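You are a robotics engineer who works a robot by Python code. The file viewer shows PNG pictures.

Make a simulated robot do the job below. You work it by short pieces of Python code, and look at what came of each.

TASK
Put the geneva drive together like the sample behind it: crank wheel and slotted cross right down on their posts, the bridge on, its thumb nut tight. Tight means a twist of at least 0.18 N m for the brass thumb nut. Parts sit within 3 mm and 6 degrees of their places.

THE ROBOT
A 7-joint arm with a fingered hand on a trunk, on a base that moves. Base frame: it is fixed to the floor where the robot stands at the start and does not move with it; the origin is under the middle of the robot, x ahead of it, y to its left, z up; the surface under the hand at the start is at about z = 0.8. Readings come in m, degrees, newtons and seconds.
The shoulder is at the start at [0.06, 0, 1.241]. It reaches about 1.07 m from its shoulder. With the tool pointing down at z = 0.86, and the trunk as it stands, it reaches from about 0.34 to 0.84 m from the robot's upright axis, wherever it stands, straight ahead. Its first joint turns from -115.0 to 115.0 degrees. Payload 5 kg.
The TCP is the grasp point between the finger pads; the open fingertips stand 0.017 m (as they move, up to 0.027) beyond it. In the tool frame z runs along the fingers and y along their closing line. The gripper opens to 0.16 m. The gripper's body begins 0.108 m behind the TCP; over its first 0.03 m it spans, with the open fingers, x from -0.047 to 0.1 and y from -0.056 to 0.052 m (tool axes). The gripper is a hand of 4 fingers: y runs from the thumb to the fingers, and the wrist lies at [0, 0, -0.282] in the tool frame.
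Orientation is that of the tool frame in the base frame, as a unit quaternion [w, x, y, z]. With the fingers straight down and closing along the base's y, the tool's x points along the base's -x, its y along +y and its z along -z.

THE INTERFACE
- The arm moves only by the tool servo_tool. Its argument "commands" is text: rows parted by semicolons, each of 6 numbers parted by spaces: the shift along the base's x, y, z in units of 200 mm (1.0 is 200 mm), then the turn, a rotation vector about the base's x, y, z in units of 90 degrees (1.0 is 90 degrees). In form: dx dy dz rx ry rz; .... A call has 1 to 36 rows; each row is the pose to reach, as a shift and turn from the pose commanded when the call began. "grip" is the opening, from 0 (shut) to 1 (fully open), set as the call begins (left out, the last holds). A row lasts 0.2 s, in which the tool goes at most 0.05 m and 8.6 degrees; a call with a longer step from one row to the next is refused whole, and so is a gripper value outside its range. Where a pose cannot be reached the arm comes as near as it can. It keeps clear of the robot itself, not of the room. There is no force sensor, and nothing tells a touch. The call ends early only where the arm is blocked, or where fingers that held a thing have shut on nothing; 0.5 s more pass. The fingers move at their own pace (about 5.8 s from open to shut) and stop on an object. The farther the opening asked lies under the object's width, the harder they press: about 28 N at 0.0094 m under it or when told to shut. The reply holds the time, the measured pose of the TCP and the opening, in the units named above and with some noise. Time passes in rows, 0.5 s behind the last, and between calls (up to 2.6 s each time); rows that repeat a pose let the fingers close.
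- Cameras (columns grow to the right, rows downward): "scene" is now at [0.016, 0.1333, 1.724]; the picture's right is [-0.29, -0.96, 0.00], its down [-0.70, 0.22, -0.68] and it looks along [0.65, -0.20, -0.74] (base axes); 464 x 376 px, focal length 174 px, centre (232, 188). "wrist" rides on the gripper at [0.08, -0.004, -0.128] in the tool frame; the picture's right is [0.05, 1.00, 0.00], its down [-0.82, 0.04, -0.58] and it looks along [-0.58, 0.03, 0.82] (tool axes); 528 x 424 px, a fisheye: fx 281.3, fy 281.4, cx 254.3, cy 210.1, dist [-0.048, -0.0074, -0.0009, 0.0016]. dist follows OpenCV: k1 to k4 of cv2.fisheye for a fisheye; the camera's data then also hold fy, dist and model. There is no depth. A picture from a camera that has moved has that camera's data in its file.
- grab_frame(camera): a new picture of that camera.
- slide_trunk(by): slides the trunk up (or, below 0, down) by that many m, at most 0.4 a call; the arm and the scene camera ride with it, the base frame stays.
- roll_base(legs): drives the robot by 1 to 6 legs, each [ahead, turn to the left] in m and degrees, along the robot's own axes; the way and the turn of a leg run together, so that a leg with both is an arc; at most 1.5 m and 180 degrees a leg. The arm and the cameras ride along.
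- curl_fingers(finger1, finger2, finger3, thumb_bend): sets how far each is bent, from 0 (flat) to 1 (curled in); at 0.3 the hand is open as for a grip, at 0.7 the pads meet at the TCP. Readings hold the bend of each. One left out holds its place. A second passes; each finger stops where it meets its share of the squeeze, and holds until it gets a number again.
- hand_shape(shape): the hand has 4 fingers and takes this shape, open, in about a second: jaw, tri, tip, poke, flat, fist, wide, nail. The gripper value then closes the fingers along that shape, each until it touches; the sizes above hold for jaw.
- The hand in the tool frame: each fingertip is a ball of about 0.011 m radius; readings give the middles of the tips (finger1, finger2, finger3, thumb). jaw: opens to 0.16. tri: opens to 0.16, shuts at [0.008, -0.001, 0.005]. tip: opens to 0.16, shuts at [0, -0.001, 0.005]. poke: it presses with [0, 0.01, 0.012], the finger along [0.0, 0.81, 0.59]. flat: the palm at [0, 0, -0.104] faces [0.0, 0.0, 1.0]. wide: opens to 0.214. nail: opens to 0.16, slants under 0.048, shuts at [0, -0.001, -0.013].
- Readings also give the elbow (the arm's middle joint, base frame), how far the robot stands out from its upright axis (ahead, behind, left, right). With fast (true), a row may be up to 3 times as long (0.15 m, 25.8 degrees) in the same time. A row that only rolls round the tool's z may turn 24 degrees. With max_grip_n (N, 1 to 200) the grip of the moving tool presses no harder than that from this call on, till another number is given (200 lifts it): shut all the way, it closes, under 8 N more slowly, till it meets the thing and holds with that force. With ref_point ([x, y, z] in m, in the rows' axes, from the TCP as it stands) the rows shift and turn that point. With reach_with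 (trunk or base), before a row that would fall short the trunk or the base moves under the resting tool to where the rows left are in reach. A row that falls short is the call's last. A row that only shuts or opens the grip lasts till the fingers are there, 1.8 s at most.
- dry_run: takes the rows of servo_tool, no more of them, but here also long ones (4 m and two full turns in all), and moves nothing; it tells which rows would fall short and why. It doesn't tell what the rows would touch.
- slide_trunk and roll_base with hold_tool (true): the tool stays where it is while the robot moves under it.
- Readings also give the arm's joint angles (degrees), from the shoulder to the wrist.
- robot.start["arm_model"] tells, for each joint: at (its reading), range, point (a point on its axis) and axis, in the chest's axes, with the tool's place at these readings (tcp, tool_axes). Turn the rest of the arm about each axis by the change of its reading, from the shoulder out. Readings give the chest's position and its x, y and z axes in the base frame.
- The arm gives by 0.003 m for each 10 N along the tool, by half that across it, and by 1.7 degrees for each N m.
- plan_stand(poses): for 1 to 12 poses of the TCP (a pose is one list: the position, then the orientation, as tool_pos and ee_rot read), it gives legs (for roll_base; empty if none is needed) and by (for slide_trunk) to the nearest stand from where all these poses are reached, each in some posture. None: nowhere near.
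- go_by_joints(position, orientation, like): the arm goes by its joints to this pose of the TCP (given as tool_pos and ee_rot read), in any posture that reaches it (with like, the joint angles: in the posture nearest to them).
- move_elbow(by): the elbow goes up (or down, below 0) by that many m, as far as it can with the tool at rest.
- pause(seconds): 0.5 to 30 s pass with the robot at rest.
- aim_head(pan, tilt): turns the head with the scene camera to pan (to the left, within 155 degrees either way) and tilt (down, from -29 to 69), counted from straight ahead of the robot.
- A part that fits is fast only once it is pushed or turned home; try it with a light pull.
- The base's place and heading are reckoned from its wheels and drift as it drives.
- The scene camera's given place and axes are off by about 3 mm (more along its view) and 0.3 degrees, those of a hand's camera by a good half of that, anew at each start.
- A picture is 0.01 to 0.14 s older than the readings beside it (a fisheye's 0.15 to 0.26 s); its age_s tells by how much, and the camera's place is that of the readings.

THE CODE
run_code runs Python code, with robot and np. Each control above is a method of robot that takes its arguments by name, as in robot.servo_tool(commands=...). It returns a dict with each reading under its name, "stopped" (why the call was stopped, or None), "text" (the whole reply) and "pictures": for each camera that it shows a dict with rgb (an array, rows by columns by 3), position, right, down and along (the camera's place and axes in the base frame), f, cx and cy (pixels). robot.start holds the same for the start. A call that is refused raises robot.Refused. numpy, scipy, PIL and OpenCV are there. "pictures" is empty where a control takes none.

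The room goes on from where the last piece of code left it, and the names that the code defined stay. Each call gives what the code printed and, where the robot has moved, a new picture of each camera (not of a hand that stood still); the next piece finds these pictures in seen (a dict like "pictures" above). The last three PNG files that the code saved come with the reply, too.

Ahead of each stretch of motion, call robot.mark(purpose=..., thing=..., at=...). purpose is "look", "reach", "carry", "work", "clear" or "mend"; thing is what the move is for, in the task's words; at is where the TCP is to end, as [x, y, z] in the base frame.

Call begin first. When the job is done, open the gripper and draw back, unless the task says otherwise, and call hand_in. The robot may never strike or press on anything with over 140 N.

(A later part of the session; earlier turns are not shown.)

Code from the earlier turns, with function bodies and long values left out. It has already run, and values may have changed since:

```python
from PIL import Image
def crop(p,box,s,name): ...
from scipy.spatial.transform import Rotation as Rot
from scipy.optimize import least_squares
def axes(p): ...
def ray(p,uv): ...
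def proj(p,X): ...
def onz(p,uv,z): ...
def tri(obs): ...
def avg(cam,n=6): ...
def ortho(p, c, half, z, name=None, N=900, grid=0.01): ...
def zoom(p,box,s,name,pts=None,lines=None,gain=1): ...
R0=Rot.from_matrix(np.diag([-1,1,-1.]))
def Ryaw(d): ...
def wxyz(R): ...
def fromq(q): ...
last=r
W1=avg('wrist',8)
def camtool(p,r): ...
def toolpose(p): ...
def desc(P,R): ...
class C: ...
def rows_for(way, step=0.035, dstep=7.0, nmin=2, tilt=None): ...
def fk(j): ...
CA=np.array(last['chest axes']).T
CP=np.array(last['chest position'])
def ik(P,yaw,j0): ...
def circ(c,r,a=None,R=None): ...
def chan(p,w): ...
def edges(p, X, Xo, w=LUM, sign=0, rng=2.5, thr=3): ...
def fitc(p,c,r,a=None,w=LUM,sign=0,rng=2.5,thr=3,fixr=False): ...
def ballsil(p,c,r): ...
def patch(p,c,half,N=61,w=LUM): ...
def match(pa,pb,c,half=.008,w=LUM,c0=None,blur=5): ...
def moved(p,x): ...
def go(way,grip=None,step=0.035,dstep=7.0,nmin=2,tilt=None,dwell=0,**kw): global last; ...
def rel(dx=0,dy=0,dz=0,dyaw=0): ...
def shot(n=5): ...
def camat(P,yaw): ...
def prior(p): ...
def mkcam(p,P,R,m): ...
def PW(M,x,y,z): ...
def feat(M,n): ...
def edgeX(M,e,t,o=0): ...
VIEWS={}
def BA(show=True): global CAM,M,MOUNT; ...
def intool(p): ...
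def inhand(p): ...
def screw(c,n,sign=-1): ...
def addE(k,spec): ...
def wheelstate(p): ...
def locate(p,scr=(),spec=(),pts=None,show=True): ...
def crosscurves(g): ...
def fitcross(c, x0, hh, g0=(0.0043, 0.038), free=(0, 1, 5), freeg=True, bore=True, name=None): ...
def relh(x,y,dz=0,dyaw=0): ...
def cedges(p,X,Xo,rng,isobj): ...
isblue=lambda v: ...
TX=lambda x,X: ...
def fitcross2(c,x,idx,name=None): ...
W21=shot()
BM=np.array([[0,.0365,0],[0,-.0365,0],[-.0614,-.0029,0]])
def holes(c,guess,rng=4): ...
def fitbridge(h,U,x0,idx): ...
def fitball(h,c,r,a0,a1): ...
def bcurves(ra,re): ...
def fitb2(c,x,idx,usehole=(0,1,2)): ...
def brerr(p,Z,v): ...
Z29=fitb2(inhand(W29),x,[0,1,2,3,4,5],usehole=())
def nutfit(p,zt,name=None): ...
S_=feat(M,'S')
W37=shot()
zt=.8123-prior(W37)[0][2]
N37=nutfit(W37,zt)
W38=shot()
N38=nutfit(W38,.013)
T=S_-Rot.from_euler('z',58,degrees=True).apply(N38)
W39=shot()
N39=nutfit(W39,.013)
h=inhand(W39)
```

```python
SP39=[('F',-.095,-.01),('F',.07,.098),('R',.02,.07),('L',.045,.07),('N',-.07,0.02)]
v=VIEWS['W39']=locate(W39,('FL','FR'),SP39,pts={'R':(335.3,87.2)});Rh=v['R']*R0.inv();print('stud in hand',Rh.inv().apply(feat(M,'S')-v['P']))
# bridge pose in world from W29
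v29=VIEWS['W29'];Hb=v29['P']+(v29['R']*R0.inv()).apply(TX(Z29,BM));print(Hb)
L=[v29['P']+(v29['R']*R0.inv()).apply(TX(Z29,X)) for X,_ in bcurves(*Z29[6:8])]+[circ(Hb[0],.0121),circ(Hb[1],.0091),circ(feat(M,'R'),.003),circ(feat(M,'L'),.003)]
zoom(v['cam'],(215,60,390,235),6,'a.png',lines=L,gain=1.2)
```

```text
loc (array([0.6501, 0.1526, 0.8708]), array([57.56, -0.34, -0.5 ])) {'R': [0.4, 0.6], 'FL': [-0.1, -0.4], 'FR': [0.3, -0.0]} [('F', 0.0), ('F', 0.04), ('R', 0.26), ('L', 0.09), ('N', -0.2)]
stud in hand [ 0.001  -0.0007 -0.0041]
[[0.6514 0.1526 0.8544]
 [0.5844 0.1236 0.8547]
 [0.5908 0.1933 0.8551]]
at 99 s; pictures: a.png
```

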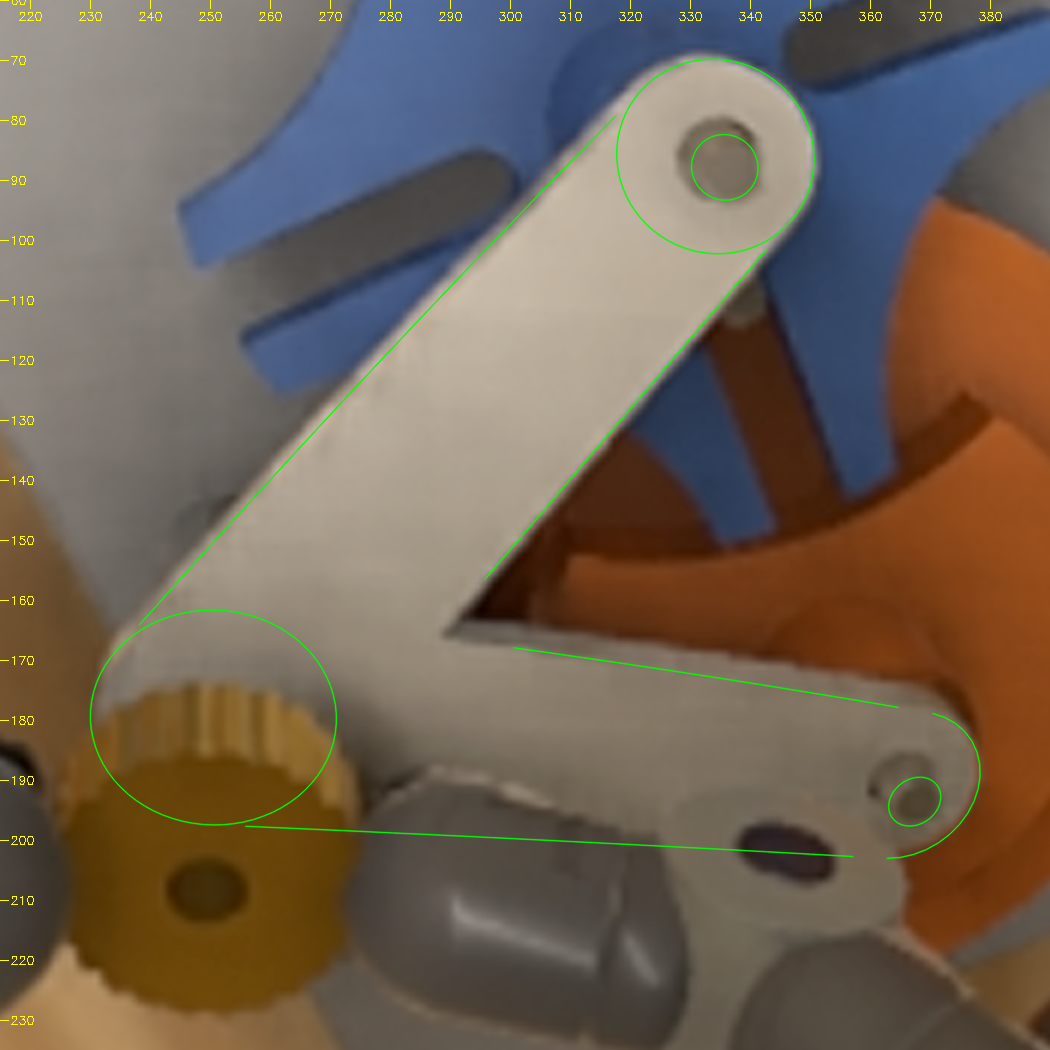

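```python
go([relh(.0003,.0003,-.007)],nmin=4,dwell=1)
def nutview(name='a.png',spec=None,scr=('FL','FR'),zt=.013):
    p=shot();N=nutfit(p,zt);h=inhand(p)
    zoom(h,(150,140,360,260),5,name,gain=1.3,lines=[circ(N,.013),circ(N-[0,0,.012],.013,np.arange(90,271,5))])
    v=None
    if spec:
        v=locate(p,scr,spec);Rh=v['R']*R0.inv();print('stud in hand',Rh.inv().apply(feat(M,'S')-v['P']))
    return p,N,v
W40,N40,v=nutview(spec=SP39)
```

```text
rows 4 stopped None cmd (array([0.6503, 0.1539, 0.864 ]), array([58.,  0., -0.])) tool (array([0.651 , 0.1539, 0.8643]), array([58.05, -0.31, -0.09])) w 0.0223 t 100.2
 fk (array([0.6499, 0.1524, 0.8649]), array([58.21, -0.26, -0.05]))
 j [30.6, 42.3, -0.7, 117.5, -4.7, 23.1, -151.8] tips [[0.0297, 0.1003, 0.0016], [-0.0001, 0.0193, -0.012], [-0.0298, 0.101, 0.0018], [-0.0003, -0.026, -0.0128]] [0.21, 0.71, 0.21, 0.53] chest [0.1382, 0.0926, 1.2428]
 cam (array([0.6504, 0.1528, 0.8643]), array([58.15, -0.19, -0.04]))
hole (array([ 0.0009, -0.0012,  0.013 ]), np.float64(0.003230532976160314), 0.2, 72)
loc (array([0.6512, 0.152 , 0.8654]), array([58.04, -0.24, -0.09])) {'FL': [0.1, -0.5], 'FR': [0.4, 0.1]} [('F', 0.09), ('F', 0.11), ('R', 0.09), ('L', 0.06), ('N', 0.03)]
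stud in hand [0.0008 0.0005 0.0012]
at 100 s; pictures: scene, wrist, a.png
```

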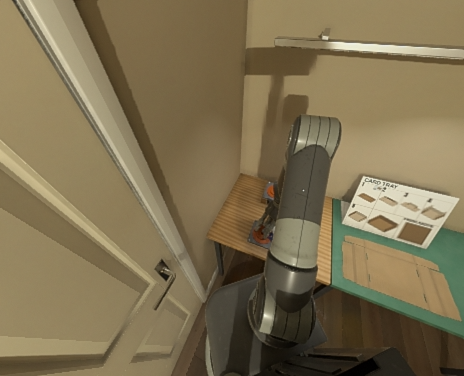

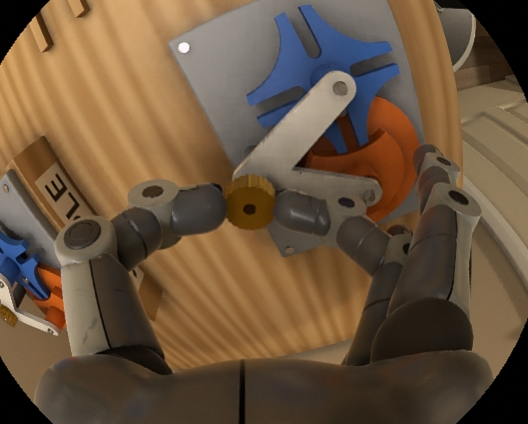

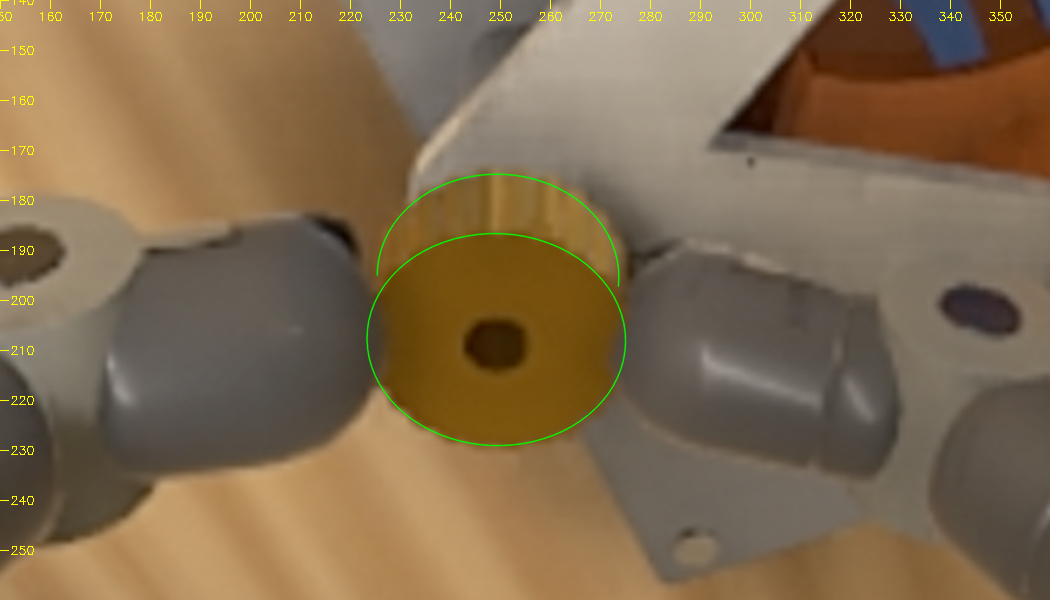

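```python
go([relh(.0001,.0013,0),relh(.0001,.0013,-.002)],step=.001,dwell=1)
W41,N41,v=nutview(spec=SP39)
```

```text
rows 4 stopped None cmd (array([0.6492, 0.1547, 0.862 ]), array([58.,  0., -0.])) tool (array([0.6498, 0.1548, 0.8615]), array([58.05, -0.1 ,  0.06])) w 0.0218 t 101.3
 fk (array([0.6492, 0.1531, 0.8625]), array([58.07, -0.22, -0.06]))
 j [30.5, 42.6, -0.7, 117.5, -4.6, 22.8, -151.5] tips [[0.0297, 0.1003, 0.0016], [-0.0001, 0.0193, -0.012], [-0.0298, 0.101, 0.0018], [-0.0002, -0.0257, -0.0147]] [0.22, 0.71, 0.22, 0.54] chest [0.1385, 0.0927, 1.2428]
 cam (array([0.6502, 0.1542, 0.8621]), array([58.03, -0.15, -0.12]))
hole (array([ 0.0008, -0.0011,  0.013 ]), np.float64(0.003267561432456356), 0.21, 72)
loc (array([0.6497, 0.1528, 0.8626]), array([58.03, -0.15, -0.05])) {'FL': [0.4, -0.6], 'FR': [0.6, 0.1]} [('F', 0.09), ('F', 0.11), ('R', 0.13), ('L', 0.08), ('N', -0.01)]
stud in hand [ 0.001  -0.0011  0.004 ]
at 101 s; pictures: scene, wrist, a.png
```

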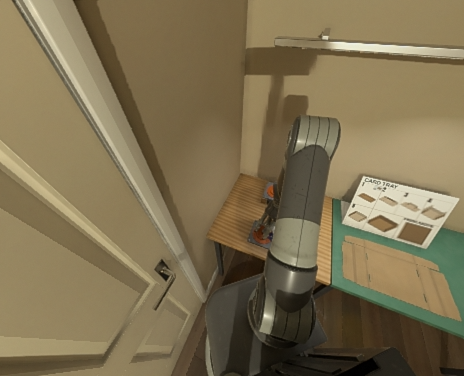

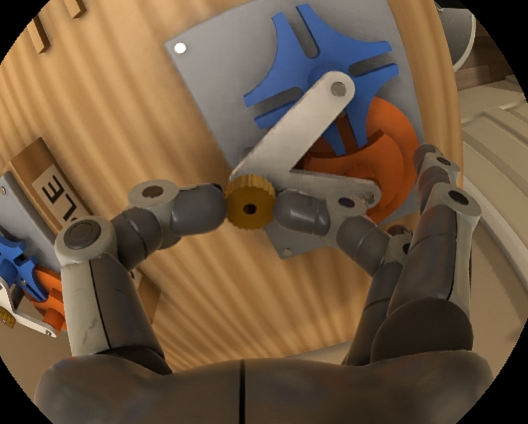

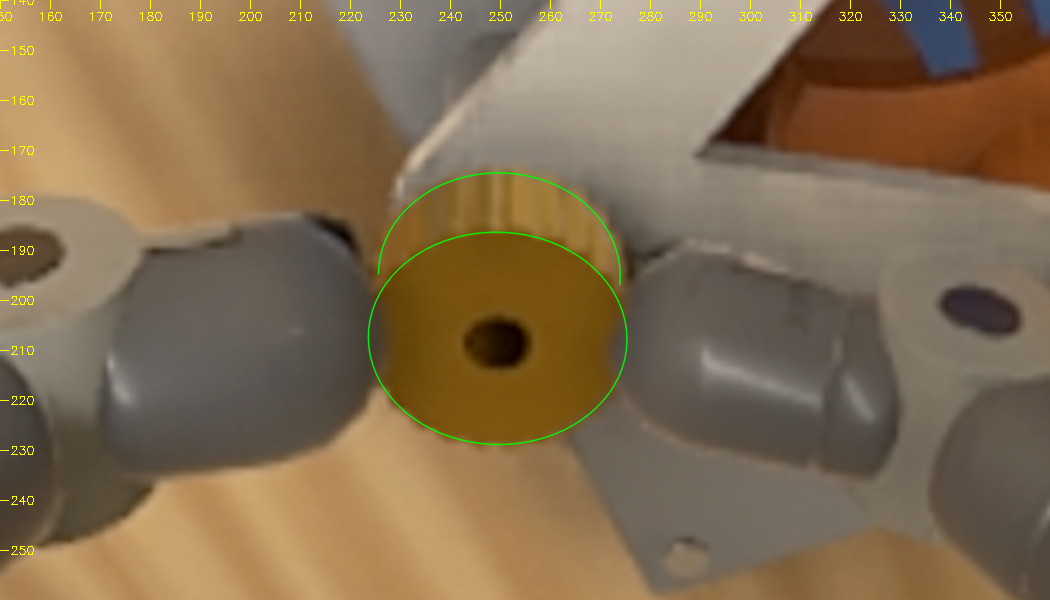

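```python
go([rel(0,0,-.003)],nmin=2,dwell=1)
W42,N42,v=nutview(spec=SP39)
```

```text
rows 2 stopped None cmd (array([0.6492, 0.1547, 0.859 ]), array([58.,  0., -0.])) tool (array([0.6496, 0.155 , 0.8582]), array([58.05, -0.1 ,  0.06])) w 0.0212 t 102.0
 fk (array([0.6482, 0.154 , 0.8587]), array([58.19, -0.08, -0.03]))
 j [30.5, 43.1, -0.6, 117.4, -4.6, 22.5, -151.4] tips [[0.0295, 0.0995, 0.0024], [-0.0005, 0.0191, -0.0129], [-0.0292, 0.0991, 0.0021], [-0.0003, -0.0267, -0.0132]] [0.23, 0.71, 0.23, 0.54] chest [0.1385, 0.0927, 1.2428]
 cam (array([0.6508, 0.1554, 0.8596]), array([58.08, -0.2 , -0.02]))
hole (array([ 0.0004, -0.0014,  0.013 ]), np.float64(0.003299734434541967), 0.28, 72)
loc (array([0.6499, 0.1527, 0.86  ]), array([58.04, -0.14, -0.02])) {'FL': [0.4, -0.5], 'FR': [0.5, 0.2]} [('F', 0.08), ('F', 0.15), ('R', 0.13), ('L', 0.04), ('N', 0.02)]
stud in hand [ 0.001  -0.001   0.0066]
at 102 s; pictures: scene, wrist, a.png
```

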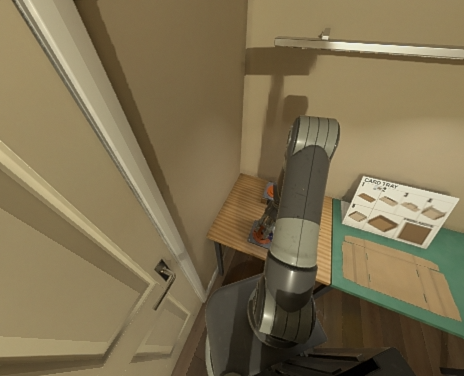

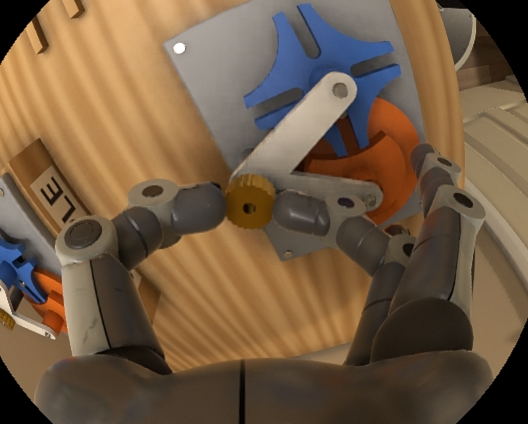

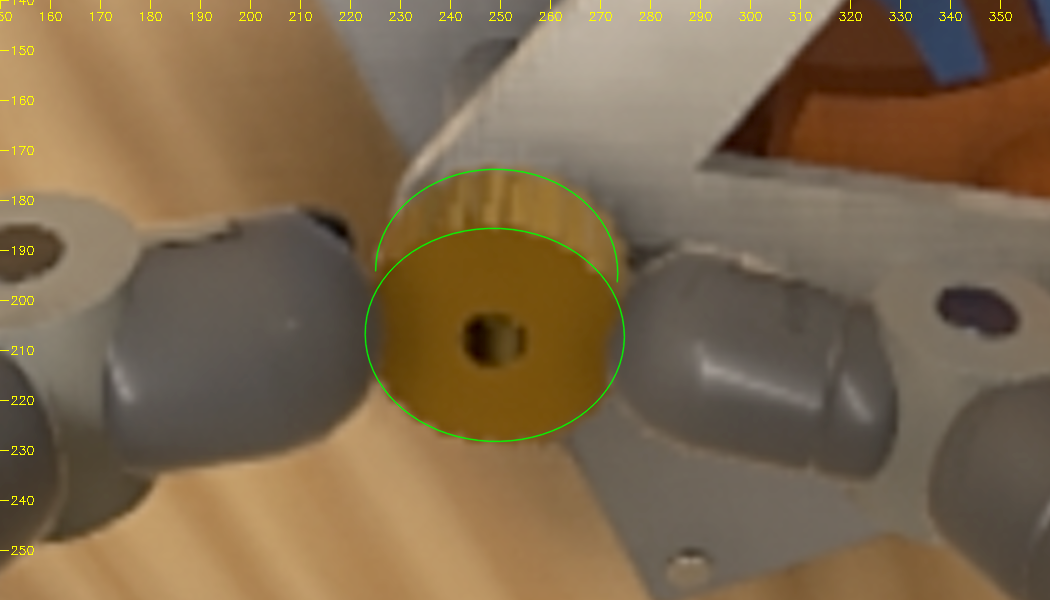

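```python
go([relh(.0002,.0002,-.002)],nmin=2,dwell=1)
W43,N43,v=nutview(spec=SP39)
ims=[]
for p in (W41,W42,W43):
    zoom(p,(210,160,290,240),6,'t.png',gain=1.5);ims.append(np.array(Image.open('t.png')))
Image.fromarray(np.hstack(ims)).save('t.png')
```

```text
rows 2 stopped None cmd (array([0.6492, 0.155 , 0.857 ]), array([58.,  0., -0.])) tool (array([0.6493, 0.1544, 0.8581]), array([58.31, -0.21, -0.14])) w 0.0216 t 102.9
 fk (array([0.6481, 0.1548, 0.8571]), array([58.15, -0.13, -0.03]))
 j [30.4, 43.3, -0.6, 117.4, -4.5, 22.2, -151.2] tips [[0.0295, 0.0995, 0.0024], [-0.0003, 0.0189, -0.0124], [-0.0292, 0.0991, 0.0021], [-0.0003, -0.0267, -0.0132]] [0.23, 0.71, 0.23, 0.54] chest [0.1385, 0.0928, 1.2428]
 cam (array([0.6503, 0.1553, 0.8566]), array([58.  , -0.21, -0.09]))
hole (array([ 0.0006, -0.0015,  0.013 ]), np.float64(0.0032439596009541014), 0.17, 72)
loc (array([0.6495, 0.1533, 0.8573]), array([58.06, -0.21, -0.13])) {'FL': [0.2, -0.7], 'FR': [0.7, 0.1]} [('F', 0.08), ('F', 0.13), ('R', 0.1), ('L', 0.06), ('N', 0.0)]
stud in hand [ 0.0007 -0.0016  0.0093]
at 103 s; pictures: scene, wrist, a.png, t.png
```

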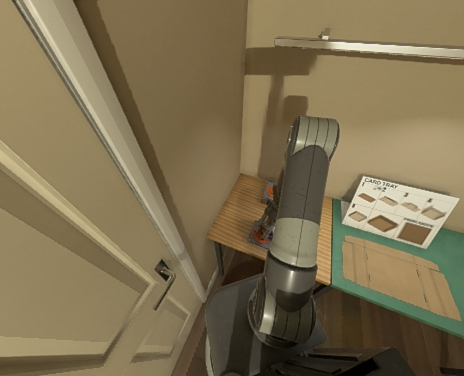

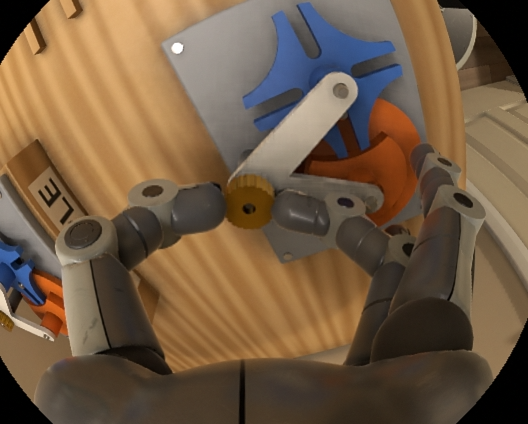

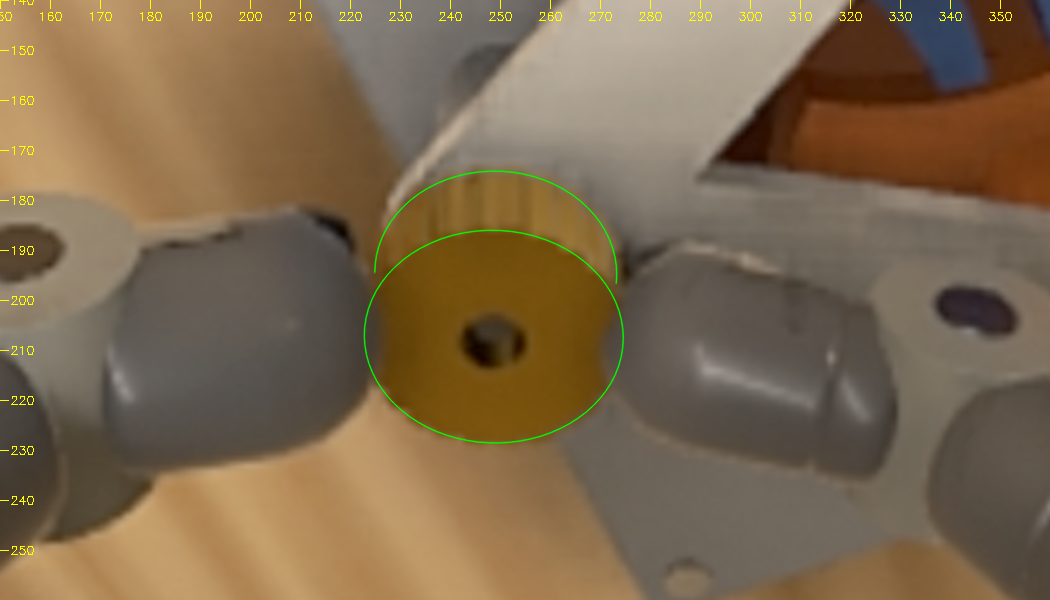

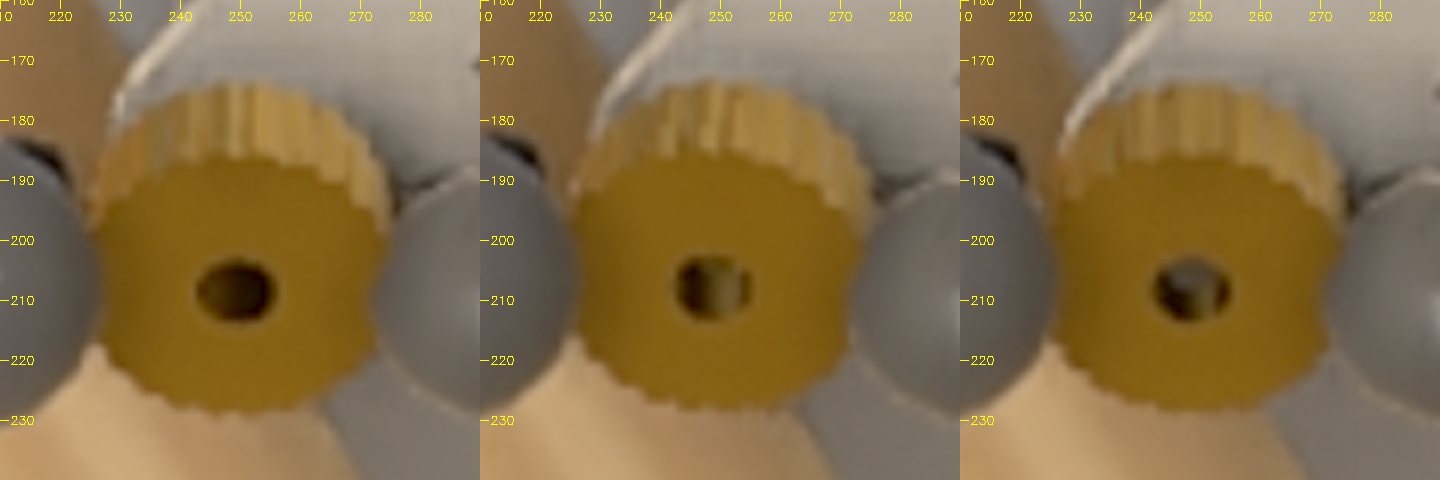

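```python
def turn(deg,dz=0,cen=None,dmax=16,shift=(0,0),dwell=0,**kw):
    global last
    cen=np.array([*(NC if cen is None else cen)[:2],0]);n=max(2,int(np.ceil(abs(deg)/dmax))+1)
    v=np.ones(n);v[0]=v[-1]=.5;w=np.cumsum(v)/v.sum();Rz=lambda a:Rot.from_euler('z',a,degrees=True)
    rows=[]
    for k in w:
        d=Rz(C.yaw).apply(cen)-Rz(C.yaw+deg*k).apply(cen)+np.array([*shift,dz])*k;rows.append(np.r_[d/.2,0,0,deg*k/90])
    rows+=[rows[-1]]*dwell
    last=r=robot.servo_tool(commands='; '.join(' '.join('%.5f'%x for x in q) for q in rows),**kw)
    C.p=C.p+d;C.yaw+=deg;C.R=Rz(deg)*C.R
    print('rows',n,'stopped',r['stopped'],'cmd',desc(C.p,C.R),'tool',desc(np.array(r['tool_pos']),fromq(r['ee_rot'])),'w',r['grip_width'],'t',r['clock'])
    p,R=fk(r['joint angles']);print(' fk',desc(CA@p+CP,Rot.from_matrix(CA@R)))
    print(' j',r['joint angles'],'tips',r['fingertips'],r['bend']);return r
NC=np.array([.0006,-.0013])
robot.mark(purpose='work',thing='thumb nut',at=[0.651,0.153,0.856])
try: turn(-126,-.001,dwell=1)
except robot.Refused as e:
    print(e);turn(-126,-.001,dmax=8.4,dwell=1)
SPm68=[('F',0.02,.095),('F',-.095,-.07),('R',.02,.065),('L',.03,.072)]
W44,N44,v=nutview(spec=SPm68)
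```

```text
rows 9 stopped None cmd (array([0.6516, 0.1558, 0.856 ]), array([-68.,   0.,  -0.])) tool (array([0.6516, 0.1556, 0.8555]), array([-68.4 ,   0.22,  -0.13])) w 0.0218 t 105.1
 fk (array([0.6509, 0.1544, 0.8572]), array([-68.38,   0.19,  -0.09]))
 j [6.9, 47.9, -27.7, 116.6, 39.9, 31.9, -66.3] tips [[0.0295, 0.0995, 0.0024], [0.0006, 0.0201, -0.0127], [-0.0292, 0.0991, 0.0021], [0.0, -0.0252, -0.0129]] [0.23, 0.71, 0.23, 0.54]
 cam (array([0.6523, 0.155 , 0.8552]), array([-68.45,   0.24,  -0.12]))
hole (array([ 0.0014, -0.0006,  0.013 ]), np.float64(0.0032313864492143044), 0.23, 58)
loc (array([0.647 , 0.1554, 0.8562]), array([-64.18,   0.23,  -0.22])) {'FL': [-1.2, 0.1], 'FR': [0.1, 0.8]} [('R', -0.17), ('L', 0.16)]
stud in hand [0.004  0.0027 0.0104]
at 105 s; pictures: scene, wrist, a.png
```

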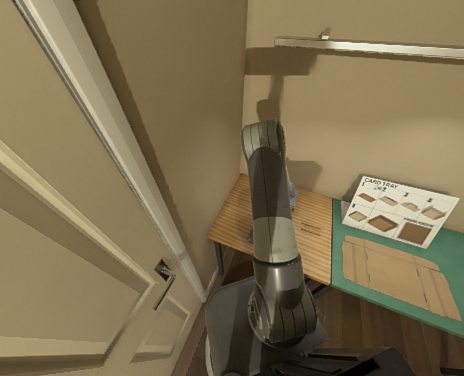

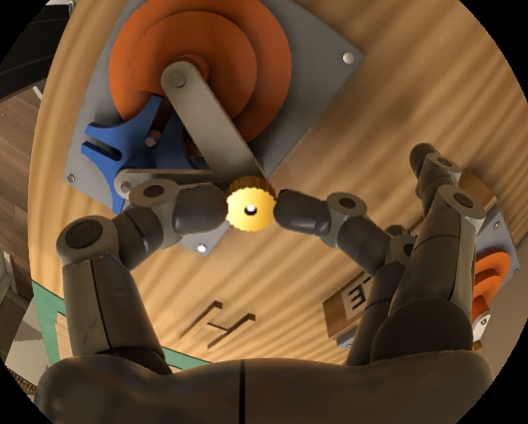

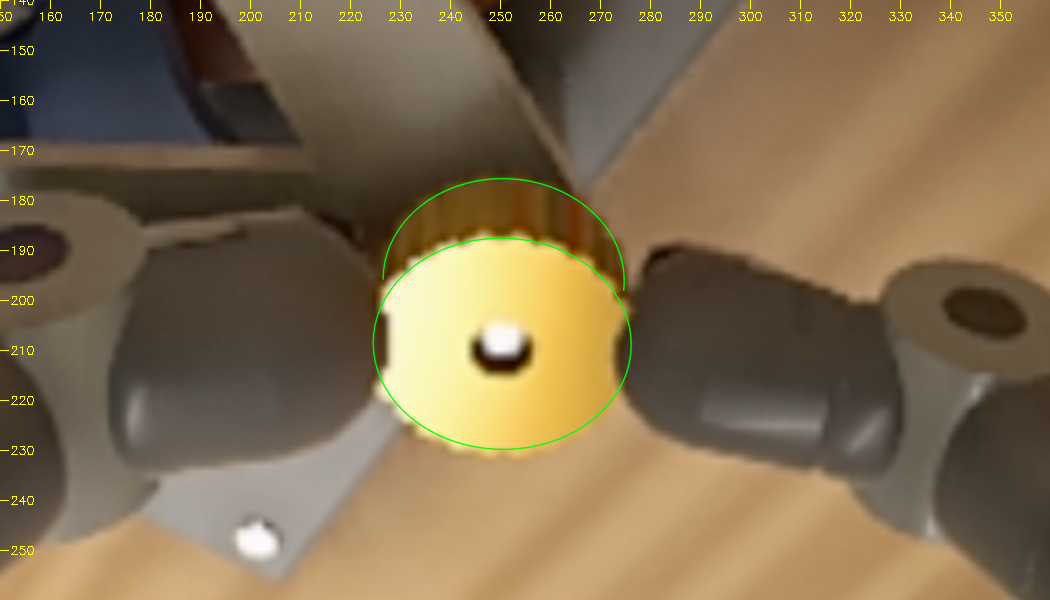

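```python
def locate2(p,pts,spec=()):
    # yaw left free (the picture may lag a turn)
    P0,Rp=prior(p);cam=lambda x:mkcam(p,P0+x[:3],Rot.from_rotvec(x[3:])*Rp,MOUNT)
    x=least_squares(lambda x:np.concatenate([x[:3]/.001,x[3:5]/.003]+[(proj(cam(x),feat(M,n))-uv)/.4 for n,uv in pts.items()]),np.zeros(6),x_scale=1e-3).x
    q=mkcam(p,P0,Rot.from_rotvec([0,0,x[5]])*Rp,np.zeros(6));q.pop('read',None)
    return locate(q,[n for n in pts if len(n)==2],spec)
v=locate2(W44,{'FL':(348,58),'FR':(201.3,248),'NR':(71,177)},SPm68);Rh=v['R']*R0.inv();so=Rh.inv().apply(feat(M,'S')-v['P']);print(so)
c21=mkcam(W21,*prior(W21),MOUNT);stick=[onz(c21,uv,.81) for uv in[(272.5,47),(287,56),(333.5,87.5),(346.3,98),(250,222),(197.5,194.5)]]
zoom(v['cam'],(40,20,440,370),3,'a.png',pts=stick+[feat(M,n) for n in('NL','NR','FL','FR','L','R','S')],gain=1.3)
def nutz(v,N):
    uv=proj(inhand(v['p']),N);S=feat(M,'S')
    s=least_squares(lambda z:proj(v['cam'],[S[0],S[1],z[0]])-uv,[.87],x_scale=1e-3);return s.x[0],s.fun
print(nutz(v,N44))
for p,N in((W41,N41),(W42,N42),(W43,N43)): print(nutz(locate(p,('FL','FR'),SP39,show=False),N))
zoom(W1,(222,255,255,285),25,'b.png',gain=1.3)
```

```text
loc (array([0.6513, 0.155 , 0.8564]), array([-64.32,   0.26,  -0.14])) {'FL': [-0.7, -0.2], 'FR': [-0.2, -0.5], 'NR': [-0.6, -0.1]} [('F', 0.24), ('F', 0.11), ('R', -0.14), ('L', -0.03)]
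[ 0.0018 -0.001   0.0103]
(np.float64(0.8688829374298936), array([-0.9426, -0.0335]))
(np.float64(0.875329703662154), array([-0.1371, -0.0044]))
(np.float64(0.8721685240346924), array([0.7963, 0.0237]))
(np.float64(0.8701867642953747), array([-0.362 , -0.0145]))
at 105 s; pictures: a.png, b.png
```

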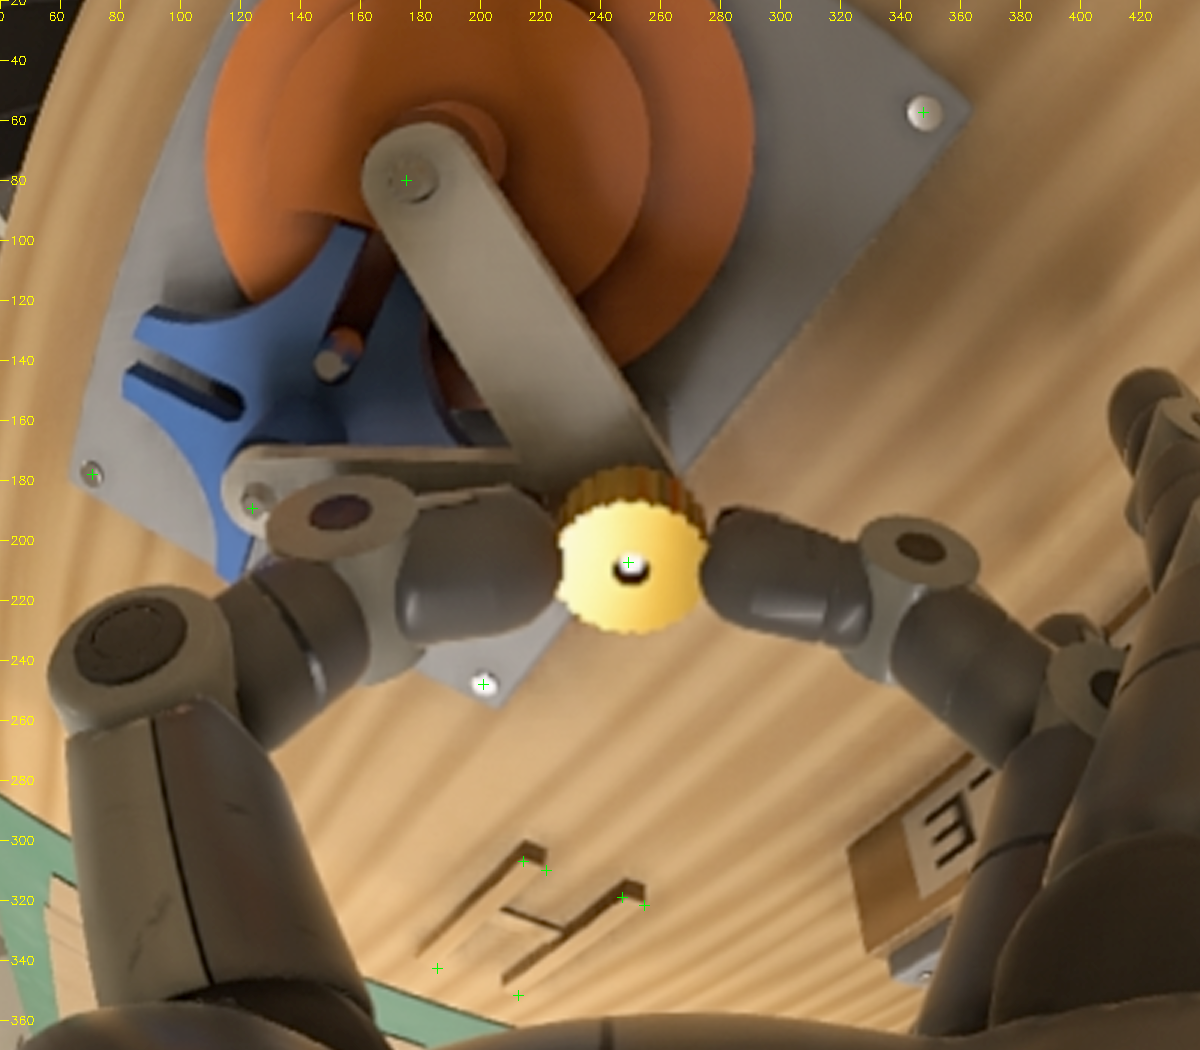

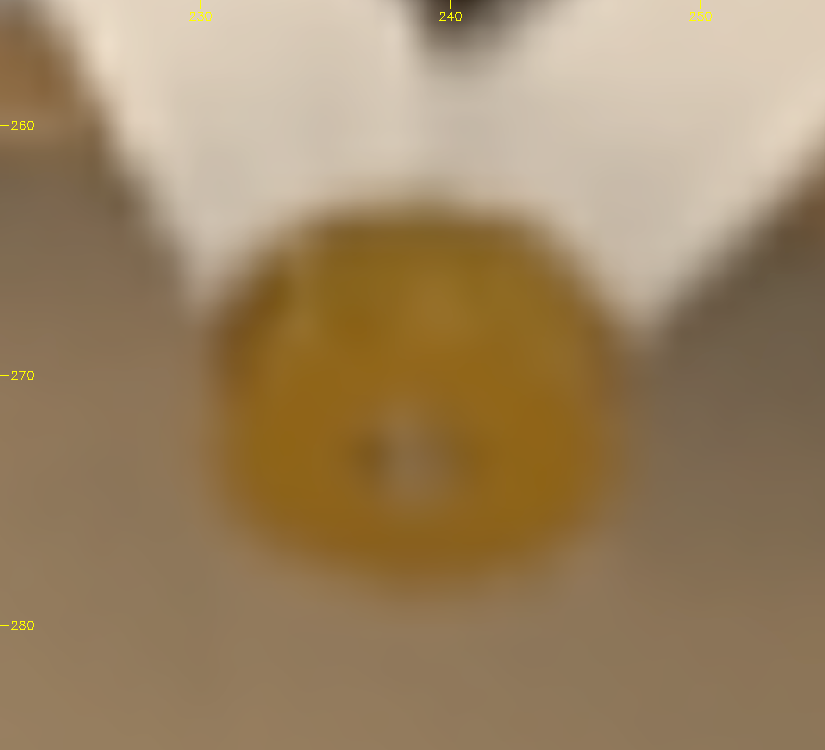

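```python
NC=np.array([.0012,-.0008])
turn(-190,-.0008,dwell=2,grip=0.0,max_grip_n=12)
W45,N45,_=nutview()
zoom(mkcam(W45,*prior(W45),MOUNT),(60,0,460,330),3,'b.png',pts=[feat(M,n) for n in('NL','NR','FL','FR','L','R','S')])
print(last['text'])
```

```text
rows 13 stopped None cmd (array([0.6507, 0.1531, 0.8552]), array([102.,   0.,  -0.])) tool (array([0.6514, 0.1536, 0.8552]), array([101.93,  -0.14,   0.18])) w 0.0207 t 108.1
 fk (array([0.6493, 0.1525, 0.8555]), array([101.95,  -0.2 ,   0.22]))
 j [-19.6, 71.4, -61.8, 117.2, 66.6, 67.0, 92.7] tips [[0.0299, 0.0954, 0.004], [0.0006, 0.0201, -0.0127], [-0.0304, 0.094, 0.0048], [0.0, -0.0237, -0.0141]] [0.26, 0.71, 0.26, 0.55]
 cam (array([0.6518, 0.1529, 0.8566]), array([101.86,  -0.16,   0.29]))
hole (array([ 0.0011, -0.0002,  0.013 ]), np.float64(0.0032754053030731056), 0.17, 59)
clock: 108.1
tool_pos: [0.6514, 0.1536, 0.8552]
ee_rot: [-0.002, 0.777, -0.63, 0.0]
grip_width: 0.0207
shape: nail
bend: [0.26, 0.71, 0.26, 0.55]
fingertips: [[0.0299, 0.0954, 0.004], [0.0006, 0.0201, -0.0127], [-0.0304, 0.094, 0.0048], [0.0, -0.0237, -0.0141]]
joint angles: [-19.6, 71.4, -61.8, 117.2, 66.6, 67.0, 92.7]
elbow: [0.434, 0.4111, 1.3478]
joints allow a turn about the tool's z of: [90.0, -360.0]
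trunk travel left (down, up): [-0.85, 0.14]
robot x, y, heading: [0.1395, 0.0882, 34.5]
stands out: [0.545, 0.302, 0.345, 0.345]
chest position: [0.1389, 0.0939, 1.2427]
chest axes: [[0.8248, 0.5654, 0.0], [-0.5654, 0.8248, 0.0], [0.0, 0.0, 1.0]]
head pan, tilt: [-17.1, 47.3]
at 108 s; pictures: scene, wrist, a.png, b.png
```

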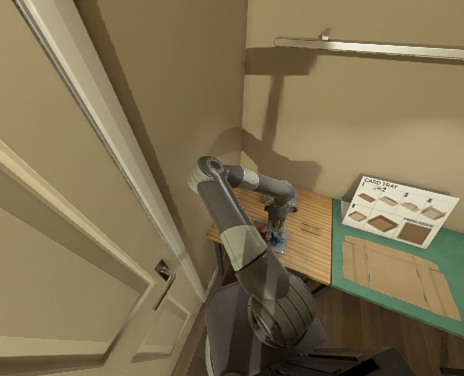

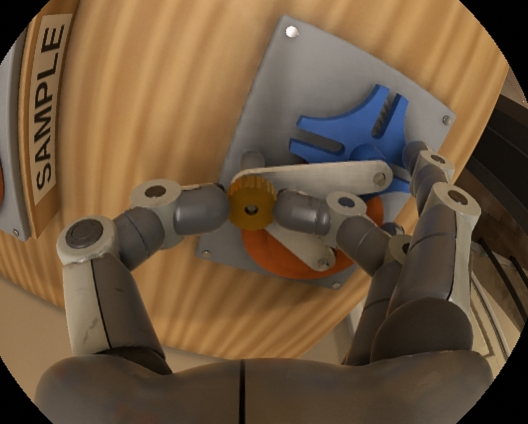

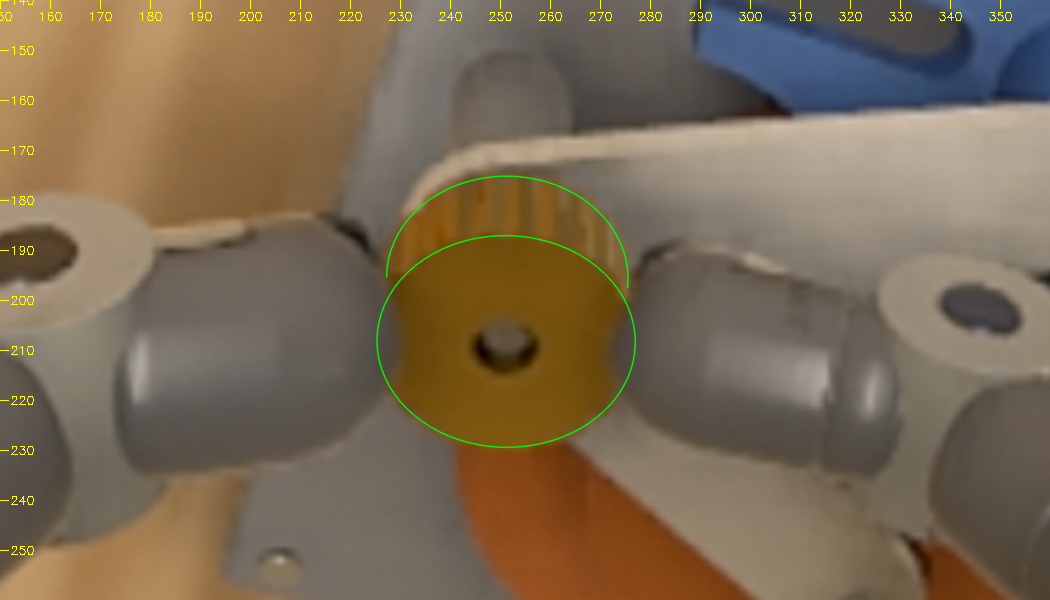

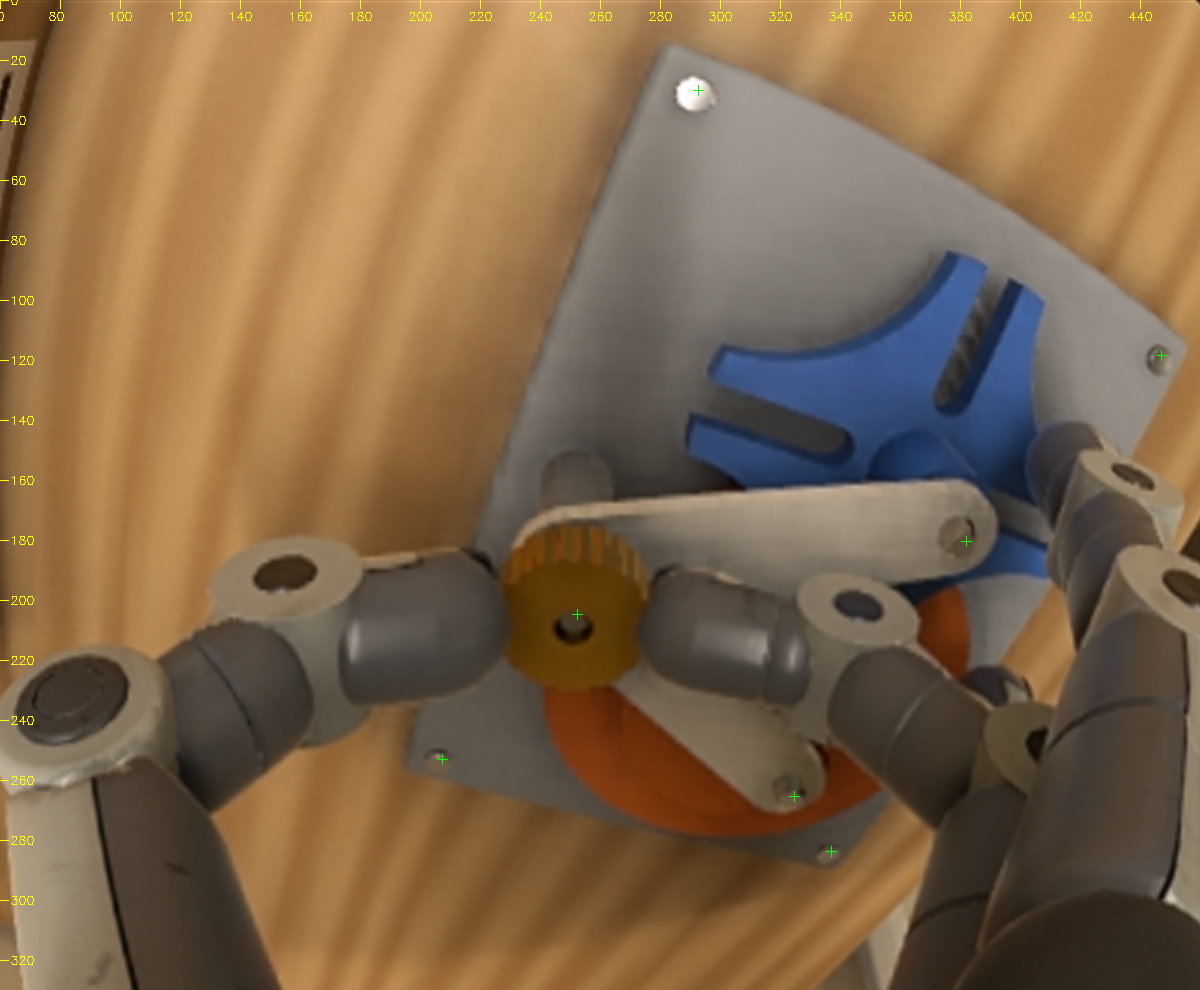

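```python
SP102=[('F',-.095,-.01),('F',.07,.098),('R',-.065,.065),('L',.045,.07),('L',-.07,-.05),('N',-.098,-.065)]
v=VIEWS['W45']=locate(W45,('FL','FR','NR','NL'),SP102);Rh=v['R']*R0.inv();print(Rh.inv().apply(feat(M,'S')-v['P']),nutz(v,N45))
def strip(ps,name='t.png'):
    ims=[]
    for p in ps:
        zoom(p,(215,165,285,235),6,name,gain=1.5);ims.append(np.array(Image.open(name)))
    Image.fromarray(np.hstack(ims)).save(name)
strip([W43,W44,W45])
zoom(v['cam'],(190,130,410,290),5,'a.png',lines=L+[circ(feat(M,'S'),.0025)],gain=1.2)
S45=avg('scene',4);zoom(S45,(150,120,330,300),6,'b.png',gain=1.2)
```

```text
loc (array([0.6509, 0.1521, 0.8555]), array([102.  ,  -0.18,   0.23])) {'FL': [0.1, -0.5], 'FR': [-0.1, 0.2], 'NR': [-1.2, 0.8], 'NL': [-0.3, -0.4]} [('F', 0.04), ('F', -0.18), ('R', 0.3), ('L', 0.11), ('L', 0.13), ('N', -0.01)]
[ 0.0008 -0.0005  0.0112] (np.float64(0.8688989853962632), array([-0.6052, -0.017 ]))
at 108 s; pictures: t.png, a.png, b.png
```

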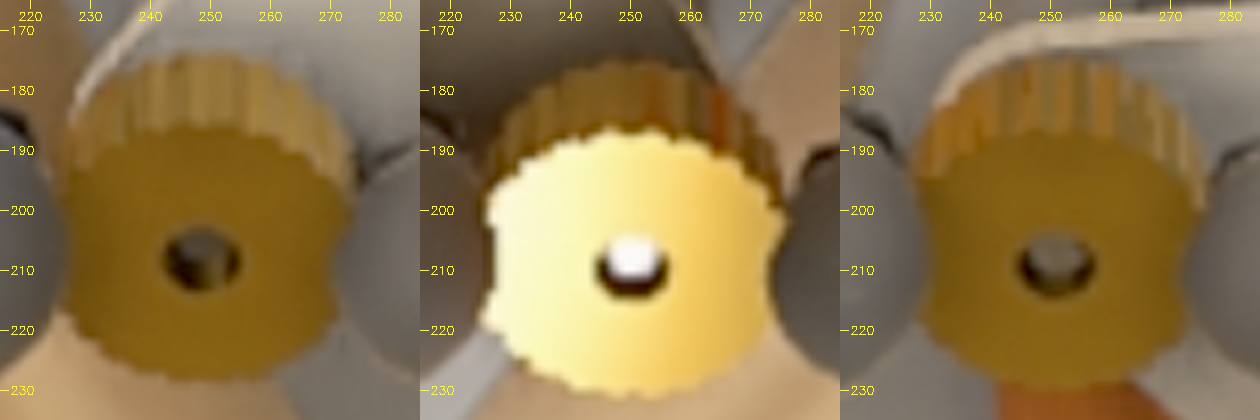

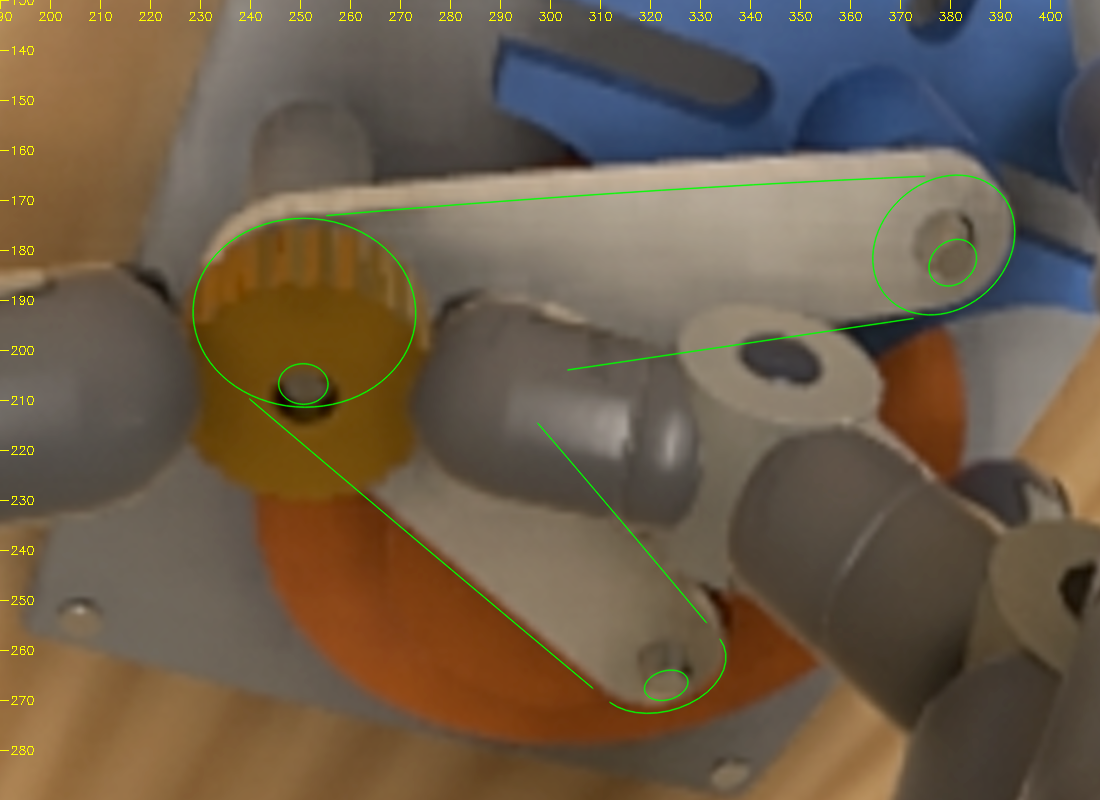

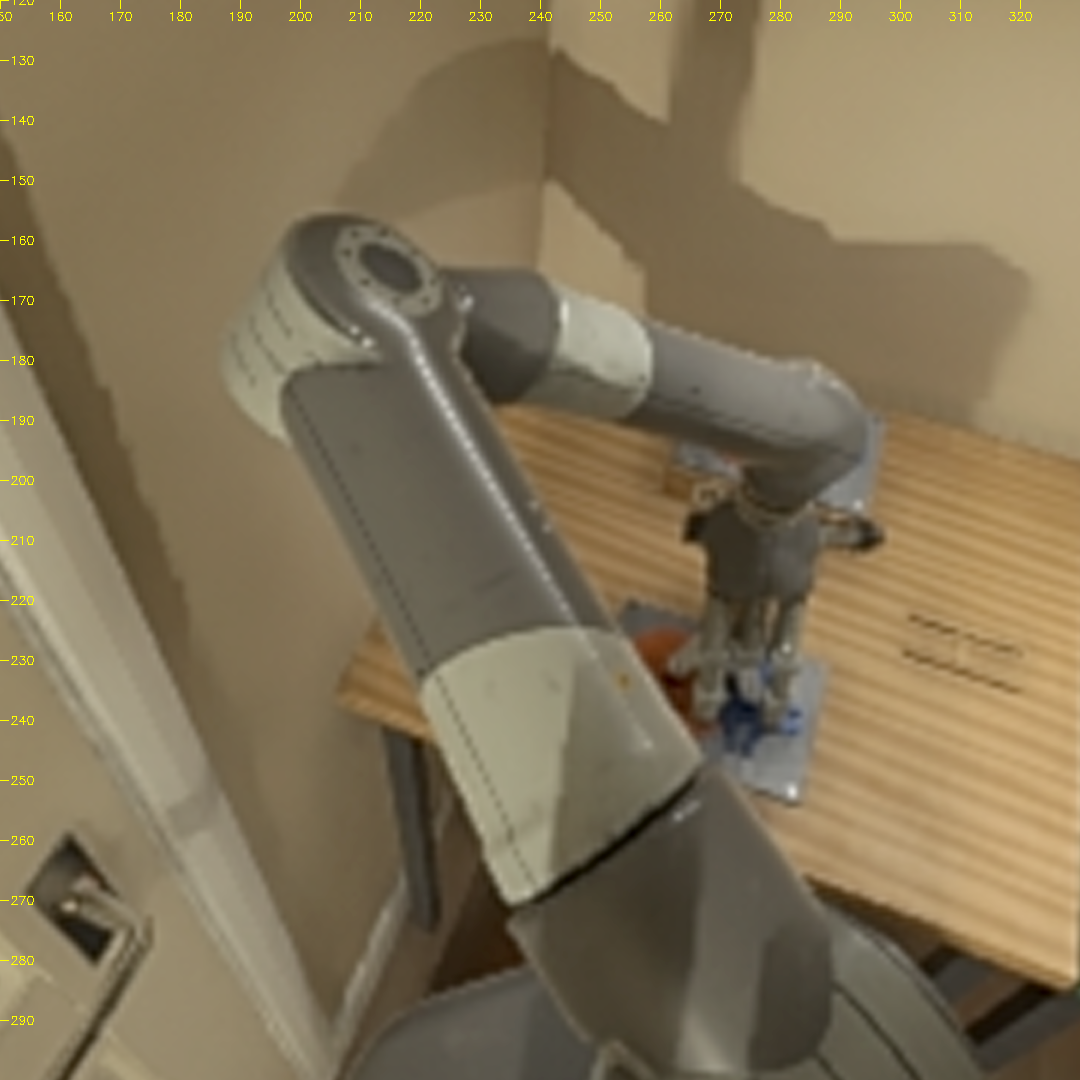

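```python
NC=np.array([.001,-.0006])
go([rel()],nmin=1,grip=0.21,dwell=2)
if last['grip_width']>0.029:
    turn(316,.0008,dmax=22,dwell=2)
    W46,N46,v=nutview(spec=SP39);print(nutz(v,N46),last['elbow']);strip([W43,W45,W46])
```

```text
rows 1 stopped None cmd (array([0.6507, 0.1531, 0.8552]), array([102.,   0.,  -0.])) tool (array([0.6515, 0.1536, 0.855 ]), array([102.25,  -0.14,   0.18])) w 0.0338 t 109.7
 fk (array([0.6488, 0.1527, 0.8549]), array([102.13,  -0.15,   0.19]))
 j [-19.6, 71.4, -61.7, 117.2, 66.6, 66.9, 92.6] tips [[0.0295, 0.1236, -0.0147], [-0.0001, 0.0276, -0.0122], [-0.0297, 0.1239, -0.0135], [0.0, -0.03, -0.0135]] [0.01, 0.66, 0.01, 0.51] chest [0.1389, 0.094, 1.2427]
rows 16 stopped None cmd (array([0.6501, 0.1537, 0.856 ]), array([58.,  0., -0.])) tool (array([0.6511, 0.154 , 0.8553]), array([58.25, -0.27, -0.24])) w 0.0338 t 113.4
 fk (array([0.6483, 0.1533, 0.8563]), array([58.29, -0.21, -0.14]))
 j [30.6, 43.4, -0.5, 117.4, -5.0, 22.0, -150.9] tips [[0.0299, 0.1248, -0.0154], [-0.0001, 0.0276, -0.0122], [-0.0301, 0.1256, -0.0152], [0.0, -0.03, -0.0135]] [0.01, 0.66, 0.01, 0.51]
 cam (array([0.6507, 0.1538, 0.8559]), array([58.04, -0.24, -0.14]))
hole (array([ 0.0022, -0.0001,  0.013 ]), np.float64(0.003267212213025534), 0.18, 72)
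loc (array([0.65  , 0.1513, 0.8559]), array([57.96, -0.27, -0.17])) {'FL': [0.2, -0.5], 'FR': [0.7, 0.1]} [('F', 0.05), ('F', 0.15), ('R', 0.12), ('L', 0.08), ('N', -0.02)]
stud in hand [ 0.0021 -0.0001  0.0107]
(np.float64(0.869143154953489), array([-0.0888, -0.0024])) [0.4811, 0.1478, 1.4959]
at 113 s; pictures: scene, wrist, a.png, t.png
```

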